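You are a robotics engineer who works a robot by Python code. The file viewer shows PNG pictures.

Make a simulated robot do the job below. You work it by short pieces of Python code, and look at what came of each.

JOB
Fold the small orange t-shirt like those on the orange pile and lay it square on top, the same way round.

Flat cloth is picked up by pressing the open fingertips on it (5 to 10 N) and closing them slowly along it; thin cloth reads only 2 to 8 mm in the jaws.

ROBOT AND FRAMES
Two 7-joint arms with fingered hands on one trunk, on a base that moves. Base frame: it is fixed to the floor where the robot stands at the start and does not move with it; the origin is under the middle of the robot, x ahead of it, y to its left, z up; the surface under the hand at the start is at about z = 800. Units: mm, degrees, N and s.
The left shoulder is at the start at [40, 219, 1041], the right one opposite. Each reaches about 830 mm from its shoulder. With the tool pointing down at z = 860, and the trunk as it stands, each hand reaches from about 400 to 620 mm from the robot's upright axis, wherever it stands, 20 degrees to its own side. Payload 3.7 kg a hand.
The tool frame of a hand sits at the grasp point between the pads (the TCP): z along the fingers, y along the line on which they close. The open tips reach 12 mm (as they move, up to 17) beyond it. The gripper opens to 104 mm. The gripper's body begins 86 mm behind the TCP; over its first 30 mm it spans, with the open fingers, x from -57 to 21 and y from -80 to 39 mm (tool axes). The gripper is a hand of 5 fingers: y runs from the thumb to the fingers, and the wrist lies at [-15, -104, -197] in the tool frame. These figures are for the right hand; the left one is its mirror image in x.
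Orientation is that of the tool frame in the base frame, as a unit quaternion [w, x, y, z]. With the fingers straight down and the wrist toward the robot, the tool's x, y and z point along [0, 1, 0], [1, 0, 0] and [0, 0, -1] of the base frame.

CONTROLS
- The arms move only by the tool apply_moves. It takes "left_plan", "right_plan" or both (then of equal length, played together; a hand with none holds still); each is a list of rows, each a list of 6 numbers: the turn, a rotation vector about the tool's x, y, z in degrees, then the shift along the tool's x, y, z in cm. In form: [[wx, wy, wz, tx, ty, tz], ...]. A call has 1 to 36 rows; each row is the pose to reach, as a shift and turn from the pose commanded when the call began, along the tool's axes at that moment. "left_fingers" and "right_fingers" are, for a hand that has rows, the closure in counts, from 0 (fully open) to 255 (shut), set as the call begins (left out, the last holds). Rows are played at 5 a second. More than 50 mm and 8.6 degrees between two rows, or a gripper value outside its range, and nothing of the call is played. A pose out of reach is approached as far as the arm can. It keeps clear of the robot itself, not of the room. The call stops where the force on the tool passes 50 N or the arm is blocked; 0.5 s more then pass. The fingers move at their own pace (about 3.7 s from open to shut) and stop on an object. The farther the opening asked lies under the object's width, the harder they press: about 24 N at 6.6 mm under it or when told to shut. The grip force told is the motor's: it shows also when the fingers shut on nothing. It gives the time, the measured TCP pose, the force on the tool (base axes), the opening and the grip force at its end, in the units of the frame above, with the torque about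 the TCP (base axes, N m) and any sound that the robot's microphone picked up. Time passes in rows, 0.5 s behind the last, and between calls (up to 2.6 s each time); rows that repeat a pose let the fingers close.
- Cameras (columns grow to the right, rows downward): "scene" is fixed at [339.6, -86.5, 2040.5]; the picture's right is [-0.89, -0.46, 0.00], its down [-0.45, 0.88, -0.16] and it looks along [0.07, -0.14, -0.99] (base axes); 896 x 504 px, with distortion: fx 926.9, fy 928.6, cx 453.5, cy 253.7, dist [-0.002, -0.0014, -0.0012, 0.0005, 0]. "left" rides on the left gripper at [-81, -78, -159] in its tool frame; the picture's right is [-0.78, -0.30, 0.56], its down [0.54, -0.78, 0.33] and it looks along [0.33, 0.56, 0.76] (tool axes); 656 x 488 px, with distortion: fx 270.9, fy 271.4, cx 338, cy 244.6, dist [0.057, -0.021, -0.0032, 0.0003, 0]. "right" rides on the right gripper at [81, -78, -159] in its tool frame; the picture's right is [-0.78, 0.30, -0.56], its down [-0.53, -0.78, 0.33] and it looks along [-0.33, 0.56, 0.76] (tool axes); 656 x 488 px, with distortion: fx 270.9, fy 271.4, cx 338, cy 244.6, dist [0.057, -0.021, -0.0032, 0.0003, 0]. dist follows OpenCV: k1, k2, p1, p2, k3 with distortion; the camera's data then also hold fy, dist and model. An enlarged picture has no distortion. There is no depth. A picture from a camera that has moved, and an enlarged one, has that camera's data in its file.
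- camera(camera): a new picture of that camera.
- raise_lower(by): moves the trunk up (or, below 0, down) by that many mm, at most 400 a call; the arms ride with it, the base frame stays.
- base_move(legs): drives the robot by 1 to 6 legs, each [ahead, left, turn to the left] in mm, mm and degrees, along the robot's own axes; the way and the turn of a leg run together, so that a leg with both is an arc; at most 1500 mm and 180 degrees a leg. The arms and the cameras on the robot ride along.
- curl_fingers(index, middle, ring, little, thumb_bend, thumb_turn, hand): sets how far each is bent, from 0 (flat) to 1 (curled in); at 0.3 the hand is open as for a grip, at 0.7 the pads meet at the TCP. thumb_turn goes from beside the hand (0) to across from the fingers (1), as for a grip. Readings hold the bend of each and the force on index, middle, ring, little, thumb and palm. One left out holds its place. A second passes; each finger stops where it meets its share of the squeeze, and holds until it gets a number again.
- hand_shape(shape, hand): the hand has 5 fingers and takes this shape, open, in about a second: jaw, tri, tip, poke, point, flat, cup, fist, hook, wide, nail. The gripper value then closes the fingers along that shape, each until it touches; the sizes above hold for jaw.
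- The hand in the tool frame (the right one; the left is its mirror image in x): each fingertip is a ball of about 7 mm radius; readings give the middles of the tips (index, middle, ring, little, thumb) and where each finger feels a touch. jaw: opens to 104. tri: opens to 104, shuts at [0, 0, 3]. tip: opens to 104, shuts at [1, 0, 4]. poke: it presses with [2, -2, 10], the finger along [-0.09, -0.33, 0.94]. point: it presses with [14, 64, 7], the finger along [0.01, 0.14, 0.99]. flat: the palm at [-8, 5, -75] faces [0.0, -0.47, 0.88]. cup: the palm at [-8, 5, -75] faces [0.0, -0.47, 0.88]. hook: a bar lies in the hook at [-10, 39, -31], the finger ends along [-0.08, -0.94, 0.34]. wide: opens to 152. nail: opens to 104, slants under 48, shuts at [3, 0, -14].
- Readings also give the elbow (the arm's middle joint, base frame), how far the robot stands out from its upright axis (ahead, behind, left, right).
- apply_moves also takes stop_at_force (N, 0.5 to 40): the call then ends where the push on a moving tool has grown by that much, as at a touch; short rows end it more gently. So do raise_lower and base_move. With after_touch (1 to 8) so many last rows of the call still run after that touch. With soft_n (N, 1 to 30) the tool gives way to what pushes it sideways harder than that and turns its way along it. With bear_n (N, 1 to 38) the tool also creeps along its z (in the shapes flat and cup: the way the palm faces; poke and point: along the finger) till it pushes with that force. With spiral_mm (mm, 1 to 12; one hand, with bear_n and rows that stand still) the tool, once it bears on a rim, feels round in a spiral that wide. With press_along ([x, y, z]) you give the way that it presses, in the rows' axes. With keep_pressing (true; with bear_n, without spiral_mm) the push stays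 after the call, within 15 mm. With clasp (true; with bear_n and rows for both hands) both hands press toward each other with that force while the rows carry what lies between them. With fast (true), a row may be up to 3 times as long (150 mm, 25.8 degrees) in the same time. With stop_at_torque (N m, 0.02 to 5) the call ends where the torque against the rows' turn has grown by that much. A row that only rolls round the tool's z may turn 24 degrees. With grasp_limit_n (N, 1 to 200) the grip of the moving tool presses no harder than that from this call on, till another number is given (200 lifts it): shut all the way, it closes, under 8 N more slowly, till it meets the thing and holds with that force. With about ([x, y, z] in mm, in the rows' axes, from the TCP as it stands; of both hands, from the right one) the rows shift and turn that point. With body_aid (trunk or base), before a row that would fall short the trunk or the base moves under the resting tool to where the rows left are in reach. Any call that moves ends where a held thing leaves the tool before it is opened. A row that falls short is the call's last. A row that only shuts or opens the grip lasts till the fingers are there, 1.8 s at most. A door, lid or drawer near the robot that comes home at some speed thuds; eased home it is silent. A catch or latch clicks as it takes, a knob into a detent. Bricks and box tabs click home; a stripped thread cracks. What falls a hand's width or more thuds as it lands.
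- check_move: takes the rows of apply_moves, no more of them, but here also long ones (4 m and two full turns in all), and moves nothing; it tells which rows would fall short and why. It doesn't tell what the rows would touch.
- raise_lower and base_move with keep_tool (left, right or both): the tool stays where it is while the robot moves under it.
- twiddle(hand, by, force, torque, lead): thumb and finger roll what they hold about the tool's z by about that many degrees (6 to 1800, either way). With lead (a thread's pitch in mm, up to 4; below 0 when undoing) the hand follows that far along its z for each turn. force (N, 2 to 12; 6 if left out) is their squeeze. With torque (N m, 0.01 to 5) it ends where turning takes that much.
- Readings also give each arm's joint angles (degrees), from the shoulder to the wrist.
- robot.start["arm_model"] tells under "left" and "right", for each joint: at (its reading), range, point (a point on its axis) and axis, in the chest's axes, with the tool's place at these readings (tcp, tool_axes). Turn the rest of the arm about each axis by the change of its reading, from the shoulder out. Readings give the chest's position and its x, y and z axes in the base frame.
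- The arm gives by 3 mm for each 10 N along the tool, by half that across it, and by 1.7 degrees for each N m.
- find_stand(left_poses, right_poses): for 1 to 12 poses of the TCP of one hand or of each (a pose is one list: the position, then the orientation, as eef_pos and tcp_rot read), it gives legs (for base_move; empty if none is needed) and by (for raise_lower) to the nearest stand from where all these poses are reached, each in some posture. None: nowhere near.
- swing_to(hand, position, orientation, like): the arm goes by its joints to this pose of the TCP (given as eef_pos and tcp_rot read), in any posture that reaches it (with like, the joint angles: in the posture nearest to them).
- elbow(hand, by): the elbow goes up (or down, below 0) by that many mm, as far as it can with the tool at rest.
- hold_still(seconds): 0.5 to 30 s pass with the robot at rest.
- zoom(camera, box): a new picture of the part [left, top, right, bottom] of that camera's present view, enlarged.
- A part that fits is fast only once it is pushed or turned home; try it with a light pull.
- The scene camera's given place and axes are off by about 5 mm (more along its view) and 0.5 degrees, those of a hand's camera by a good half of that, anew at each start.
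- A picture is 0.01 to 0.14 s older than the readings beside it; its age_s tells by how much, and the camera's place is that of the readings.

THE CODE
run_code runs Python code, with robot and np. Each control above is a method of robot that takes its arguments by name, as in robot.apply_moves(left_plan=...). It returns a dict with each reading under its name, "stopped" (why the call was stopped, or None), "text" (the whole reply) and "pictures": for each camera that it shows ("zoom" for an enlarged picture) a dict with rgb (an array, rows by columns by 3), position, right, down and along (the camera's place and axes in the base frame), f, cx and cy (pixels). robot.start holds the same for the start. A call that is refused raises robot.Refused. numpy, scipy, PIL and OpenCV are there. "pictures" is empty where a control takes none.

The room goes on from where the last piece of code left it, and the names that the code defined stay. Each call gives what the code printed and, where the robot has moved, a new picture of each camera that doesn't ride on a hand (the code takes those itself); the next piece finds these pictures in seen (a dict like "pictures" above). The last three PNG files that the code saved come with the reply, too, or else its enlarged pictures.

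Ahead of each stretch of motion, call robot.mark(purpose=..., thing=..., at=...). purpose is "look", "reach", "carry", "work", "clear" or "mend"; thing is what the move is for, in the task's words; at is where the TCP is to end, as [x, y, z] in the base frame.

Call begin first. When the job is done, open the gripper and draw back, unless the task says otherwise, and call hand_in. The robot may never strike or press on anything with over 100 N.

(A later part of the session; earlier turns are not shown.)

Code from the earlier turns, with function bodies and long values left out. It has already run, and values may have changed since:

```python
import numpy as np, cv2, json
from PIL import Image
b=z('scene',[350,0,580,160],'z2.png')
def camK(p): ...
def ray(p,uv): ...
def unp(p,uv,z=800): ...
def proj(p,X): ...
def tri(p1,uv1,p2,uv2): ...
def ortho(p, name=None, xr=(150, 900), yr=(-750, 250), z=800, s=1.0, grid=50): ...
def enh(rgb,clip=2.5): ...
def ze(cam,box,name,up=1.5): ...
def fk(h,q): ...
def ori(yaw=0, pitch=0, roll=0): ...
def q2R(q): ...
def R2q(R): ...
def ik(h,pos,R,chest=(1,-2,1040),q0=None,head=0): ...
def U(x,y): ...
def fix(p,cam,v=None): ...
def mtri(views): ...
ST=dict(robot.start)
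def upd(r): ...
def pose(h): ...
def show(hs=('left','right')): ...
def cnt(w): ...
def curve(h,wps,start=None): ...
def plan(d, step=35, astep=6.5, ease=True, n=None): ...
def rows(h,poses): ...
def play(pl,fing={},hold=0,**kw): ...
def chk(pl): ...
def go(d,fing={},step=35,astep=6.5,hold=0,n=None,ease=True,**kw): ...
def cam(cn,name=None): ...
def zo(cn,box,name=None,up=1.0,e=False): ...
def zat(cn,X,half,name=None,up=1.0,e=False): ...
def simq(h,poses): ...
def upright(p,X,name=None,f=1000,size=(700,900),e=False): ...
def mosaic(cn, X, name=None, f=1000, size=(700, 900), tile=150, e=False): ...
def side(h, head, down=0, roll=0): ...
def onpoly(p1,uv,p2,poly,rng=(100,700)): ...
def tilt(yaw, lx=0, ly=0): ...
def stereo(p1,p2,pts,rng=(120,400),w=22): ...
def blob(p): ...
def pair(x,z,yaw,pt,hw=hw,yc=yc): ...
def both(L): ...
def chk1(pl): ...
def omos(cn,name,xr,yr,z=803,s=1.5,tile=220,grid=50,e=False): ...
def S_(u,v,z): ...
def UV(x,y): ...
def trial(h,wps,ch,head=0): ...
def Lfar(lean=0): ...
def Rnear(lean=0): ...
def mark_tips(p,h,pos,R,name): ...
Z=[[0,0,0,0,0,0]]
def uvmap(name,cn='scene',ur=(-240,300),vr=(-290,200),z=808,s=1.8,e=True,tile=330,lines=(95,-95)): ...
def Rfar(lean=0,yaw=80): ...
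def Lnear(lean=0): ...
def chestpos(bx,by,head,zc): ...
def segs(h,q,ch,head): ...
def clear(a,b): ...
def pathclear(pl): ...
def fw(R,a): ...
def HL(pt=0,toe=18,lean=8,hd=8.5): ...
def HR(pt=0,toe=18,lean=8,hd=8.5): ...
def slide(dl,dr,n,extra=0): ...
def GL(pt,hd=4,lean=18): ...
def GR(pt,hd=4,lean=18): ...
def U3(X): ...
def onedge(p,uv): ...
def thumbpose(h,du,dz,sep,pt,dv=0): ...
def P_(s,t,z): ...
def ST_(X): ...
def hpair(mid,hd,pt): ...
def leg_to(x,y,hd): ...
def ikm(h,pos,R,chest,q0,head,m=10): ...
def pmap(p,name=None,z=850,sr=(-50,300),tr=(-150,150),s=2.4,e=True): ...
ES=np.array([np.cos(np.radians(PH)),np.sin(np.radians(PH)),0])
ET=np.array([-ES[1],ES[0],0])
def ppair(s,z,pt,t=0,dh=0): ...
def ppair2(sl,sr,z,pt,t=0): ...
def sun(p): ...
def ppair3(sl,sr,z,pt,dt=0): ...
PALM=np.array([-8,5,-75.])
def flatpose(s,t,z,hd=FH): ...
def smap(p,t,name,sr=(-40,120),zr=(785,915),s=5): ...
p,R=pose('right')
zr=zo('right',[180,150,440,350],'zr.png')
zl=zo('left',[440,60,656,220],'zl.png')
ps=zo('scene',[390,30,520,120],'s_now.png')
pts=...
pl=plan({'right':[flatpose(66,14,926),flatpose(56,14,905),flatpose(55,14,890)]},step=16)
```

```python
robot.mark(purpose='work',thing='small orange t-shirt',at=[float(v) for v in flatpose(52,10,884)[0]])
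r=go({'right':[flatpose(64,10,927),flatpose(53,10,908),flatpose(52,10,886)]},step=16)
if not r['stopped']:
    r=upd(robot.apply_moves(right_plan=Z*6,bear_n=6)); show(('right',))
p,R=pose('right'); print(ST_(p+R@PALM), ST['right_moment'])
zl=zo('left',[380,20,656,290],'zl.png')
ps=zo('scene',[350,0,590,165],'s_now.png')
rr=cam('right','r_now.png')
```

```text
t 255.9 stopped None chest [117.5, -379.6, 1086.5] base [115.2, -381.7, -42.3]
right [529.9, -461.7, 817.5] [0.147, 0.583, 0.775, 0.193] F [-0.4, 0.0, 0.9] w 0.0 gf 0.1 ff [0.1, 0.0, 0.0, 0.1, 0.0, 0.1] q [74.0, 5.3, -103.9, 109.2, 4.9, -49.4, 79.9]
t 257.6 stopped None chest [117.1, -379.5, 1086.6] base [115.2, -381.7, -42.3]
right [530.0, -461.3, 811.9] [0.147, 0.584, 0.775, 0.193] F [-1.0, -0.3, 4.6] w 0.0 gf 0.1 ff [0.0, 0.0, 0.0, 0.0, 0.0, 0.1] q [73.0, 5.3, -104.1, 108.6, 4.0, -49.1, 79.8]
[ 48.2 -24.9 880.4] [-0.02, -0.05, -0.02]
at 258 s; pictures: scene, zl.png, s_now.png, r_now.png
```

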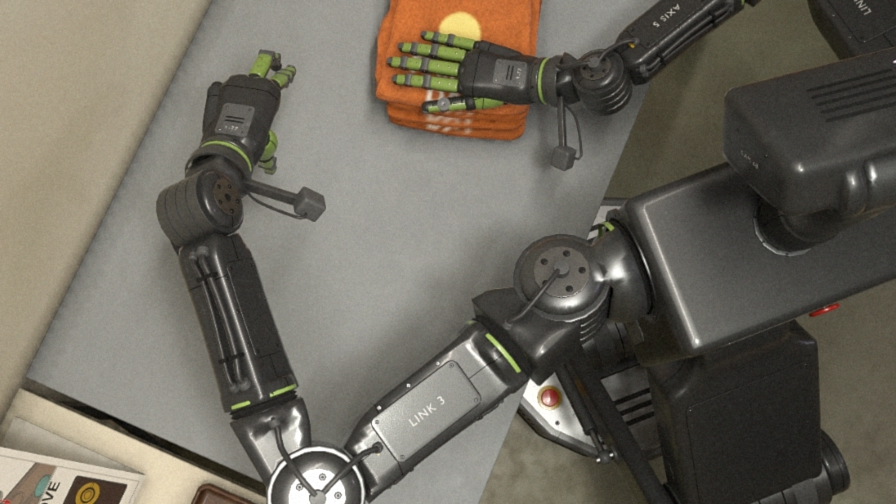

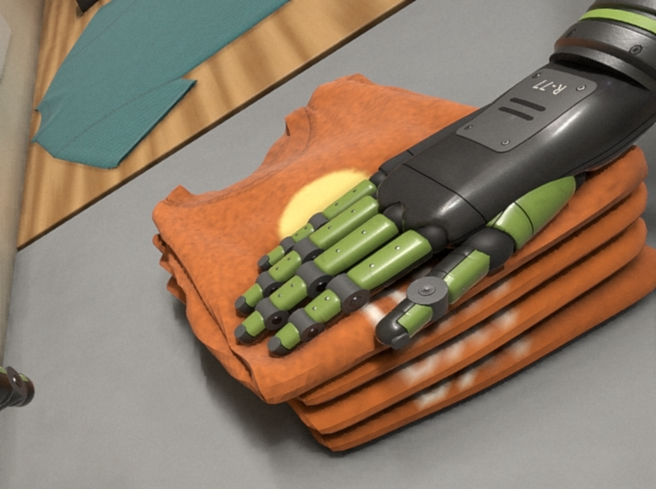

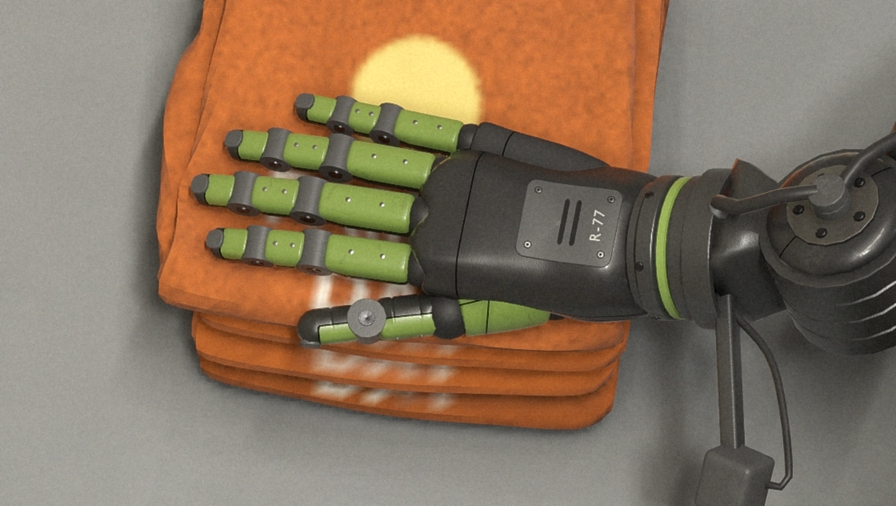

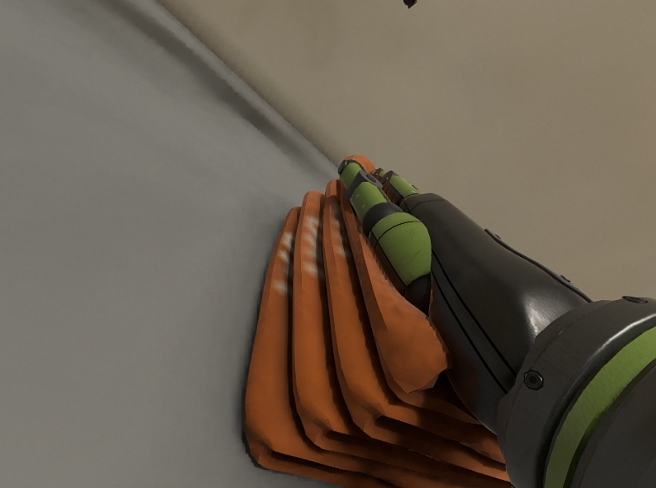

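```python
p,R=pose('right')
c={}
for nm,(s_,t_,z_,hd,pit) in {'a':(150,-120,1060,16,28),'b':(200,-150,1060,10,25),'c':(230,-170,1060,5,20),'d':(170,-100,1080,10,20)}.items():
    pe,_=flatpose(s_,t_,z_,hd); Re=ori(hd,pit)
    pl=plan({'right':[(p+[0,0,30],R),(p+[0,0,75]+8*ES-8*ET,R),(pe,Re)]},step=30)
    c[nm]=(pl,pe); print(nm,pe,ST_(pe),len(pl['right']),chk1(pl),pathclear(pl))
```

```text
clear [175, 161, 151, 147, 149, 156, 168, 186, 208, 230, 243]
elbow z [1125, 999] last q [array([ 73., 112., -64., 112., 128., -52., -36.]), array([104.,  38., -98., 131.,  43., -36.,  65.])]
a [ 445.8 -600.6  991.5] [ 141.6 -123.3  991.5] 11 every row is in reach None
clear [175, 160, 150, 147, 149, 156, 170, 188, 212, 240, 267, 283]
elbow z [1125, 1000] last q [array([ 73., 112., -64., 112., 128., -52., -36.]), array([106.,  45., -99., 129.,  52., -36.,  58.])]
b [ 437.3 -657.5  991.5] [ 191.3 -152.4  991.5] 12 every row is in reach None
clear [175, 160, 149, 146, 147, 154, 166, 183, 204, 230, 260, 289, 305]
elbow z [1125, 1000] last q [array([ 73., 112., -64., 112., 128., -52., -36.]), array([107.,  47., -98., 126.,  62., -41.,  51.])]
c [ 430.5 -692.4  991.5] [ 221.2 -171.6  991.5] 13 every row is in reach None
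clear [175, 161, 150, 146, 146, 152, 165, 183, 205, 227, 240]
elbow z [1125, 1000] last q [array([ 73., 112., -64., 112., 128., -52., -36.]), array([108.,  31., -94., 122.,  61., -46.,  57.])]
d [ 472.5 -611.1 1011.5] [ 161.3 -102.4 1011.5] 11 every row is in reach None
at 258 s; pictures: scene
```

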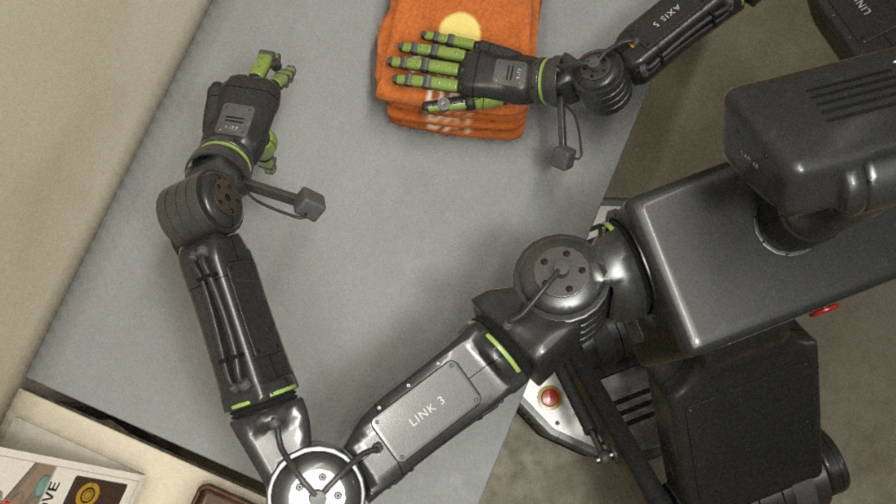

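```python
pl,pe=c['b']
robot.mark(purpose='clear',thing='small orange t-shirt',at=[float(v) for v in pe])
r=play(pl); show()
zl=zo('left',[380,20,656,290],'zl.png')
ps=zo('scene',[350,0,590,165],'s_now.png')
rr=cam('right','r_now.png')
```

```text
t 261.5 stopped None chest [116.8, -380.5, 1086.0] base [115.2, -381.7, -42.3]
left [679.4, -294.2, 998.2] [0.13, 0.979, 0.157, 0.021] F [-0.1, -0.2, 0.2] w 97.9 gf 0.1 ff [0.0, 0.1, 0.0, 0.0, 0.0, 0.1] q [72.9, 112.4, -64.2, 112.1, 127.8, -51.6, -36.3]
right [437.3, -658.4, 989.2] [0.138, 0.629, 0.747, 0.165] F [-0.5, 0.1, 0.1] w 96.0 gf 0.0 ff [0.1, 0.0, 0.1, 0.0, 0.1, 0.0] q [105.5, 44.6, -98.8, 128.9, 51.4, -37.1, 57.8]
at 262 s; pictures: scene, zl.png, s_now.png, r_now.png
```

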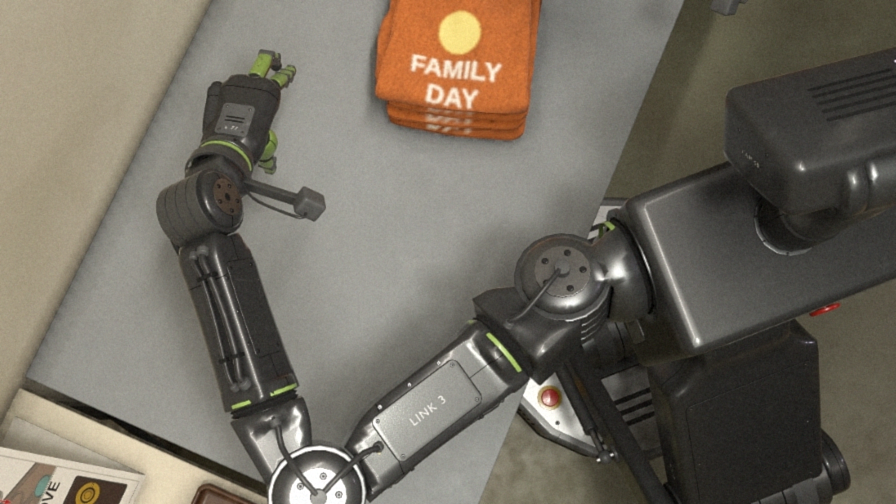

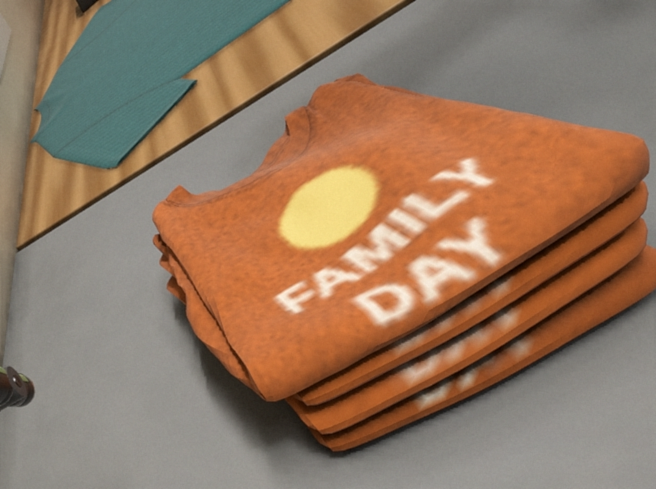

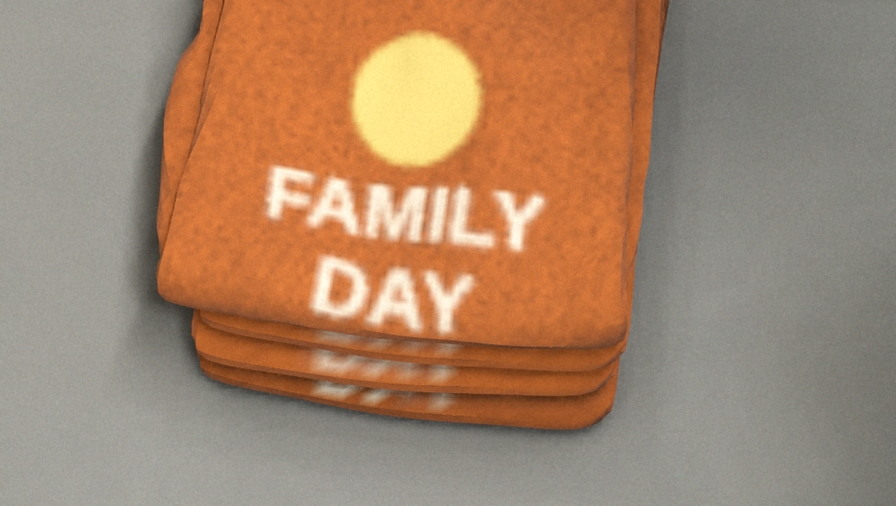

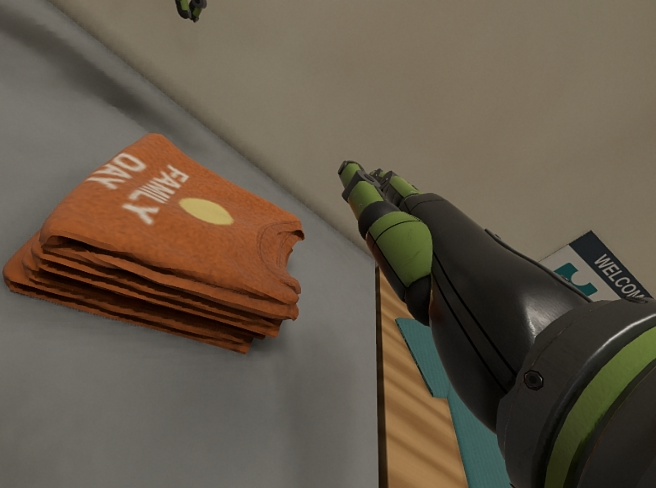

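```python
print(ST['right_shape'],ST['right_bend'],ST['left_shape'])
zr=zo('right',[0,110,330,370],'zr.png',up=1.5)
S1=sun(ps);S2=sun(zl);S3=sun(zr)
print(S1,S2,S3)
try:
    X,res=mtri([(ps,S1),(zl,S2),(zr,S3)]); print(ST_(X),res)
except Exception as e: print(e)
m1=pmap(ps,None,z=880); m2=pmap(fix(b,'scene'),None,z=852); m3=pmap(zr,None,z=880)
Image.fromarray(np.hstack([m1,m2])).save('cmp.png'); Image.fromarray(m3).save('m3.png')
```

```text
flat [0.0, 0.0, 0.0, 0.0, 0.7, 0.0] tri
[415.6  99.4] [328.3 207.7] [586.9 283.4]
[109.9   5.9 886.7] [ 1.2  1.  -0.2 -3.3  1.3 -1.5  2.  -2.3  1.7]
at 262 s; pictures: zr.png, cmp.png, m3.png
```

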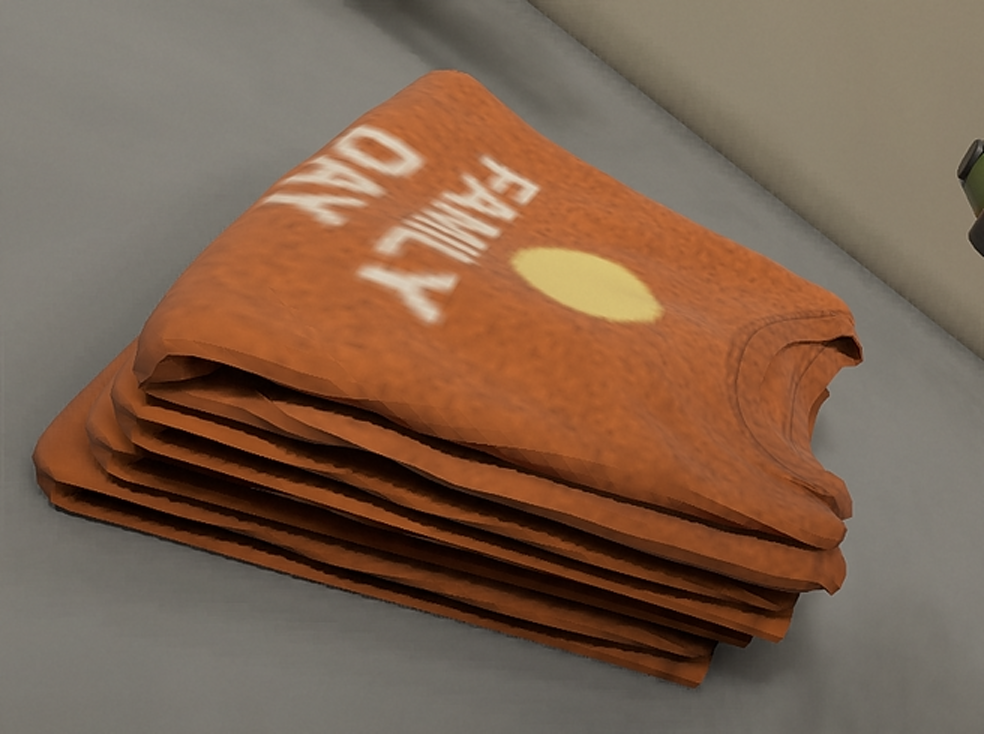

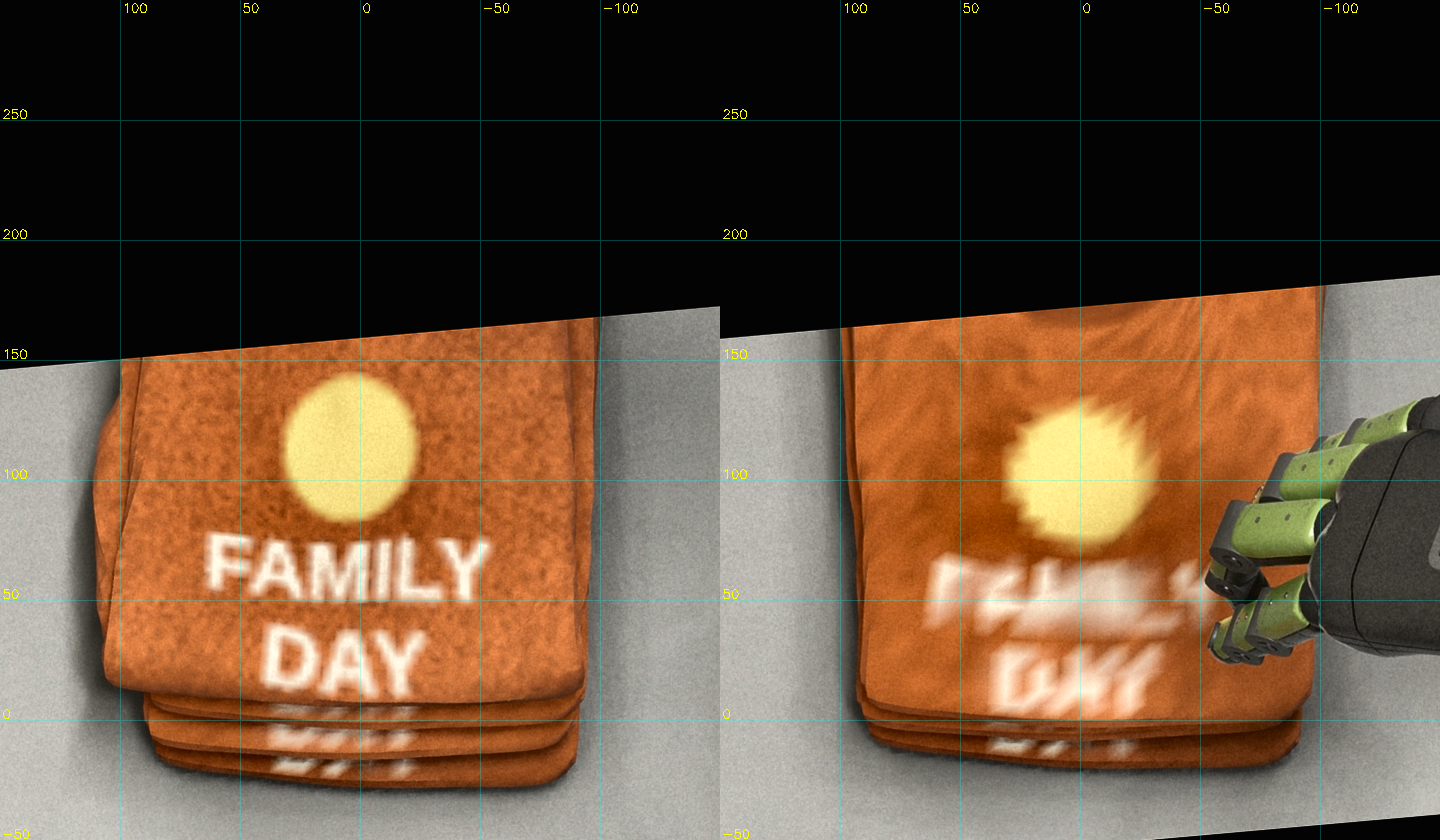

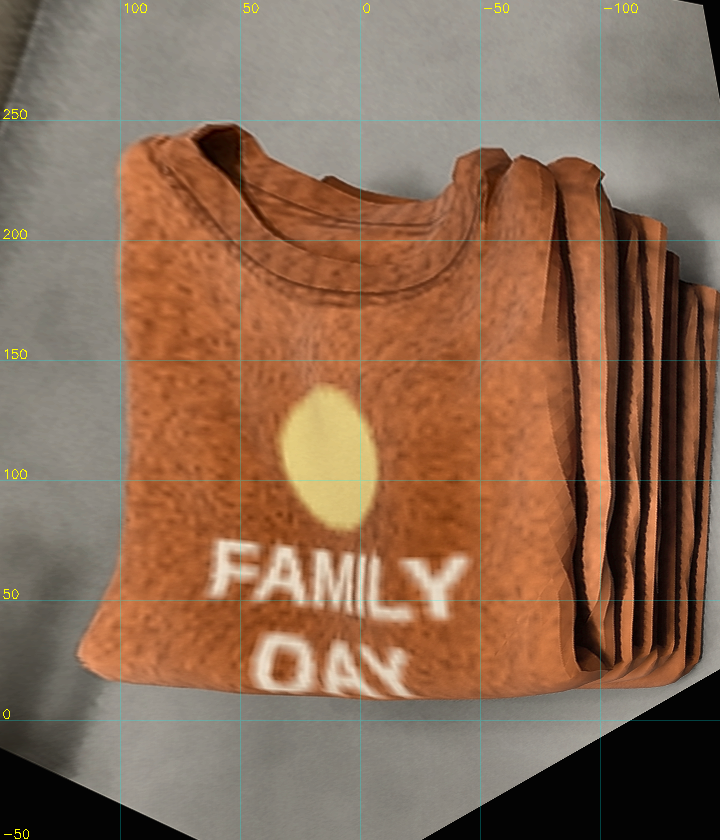

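Request:
hand_in()

```text
Handed in.
```

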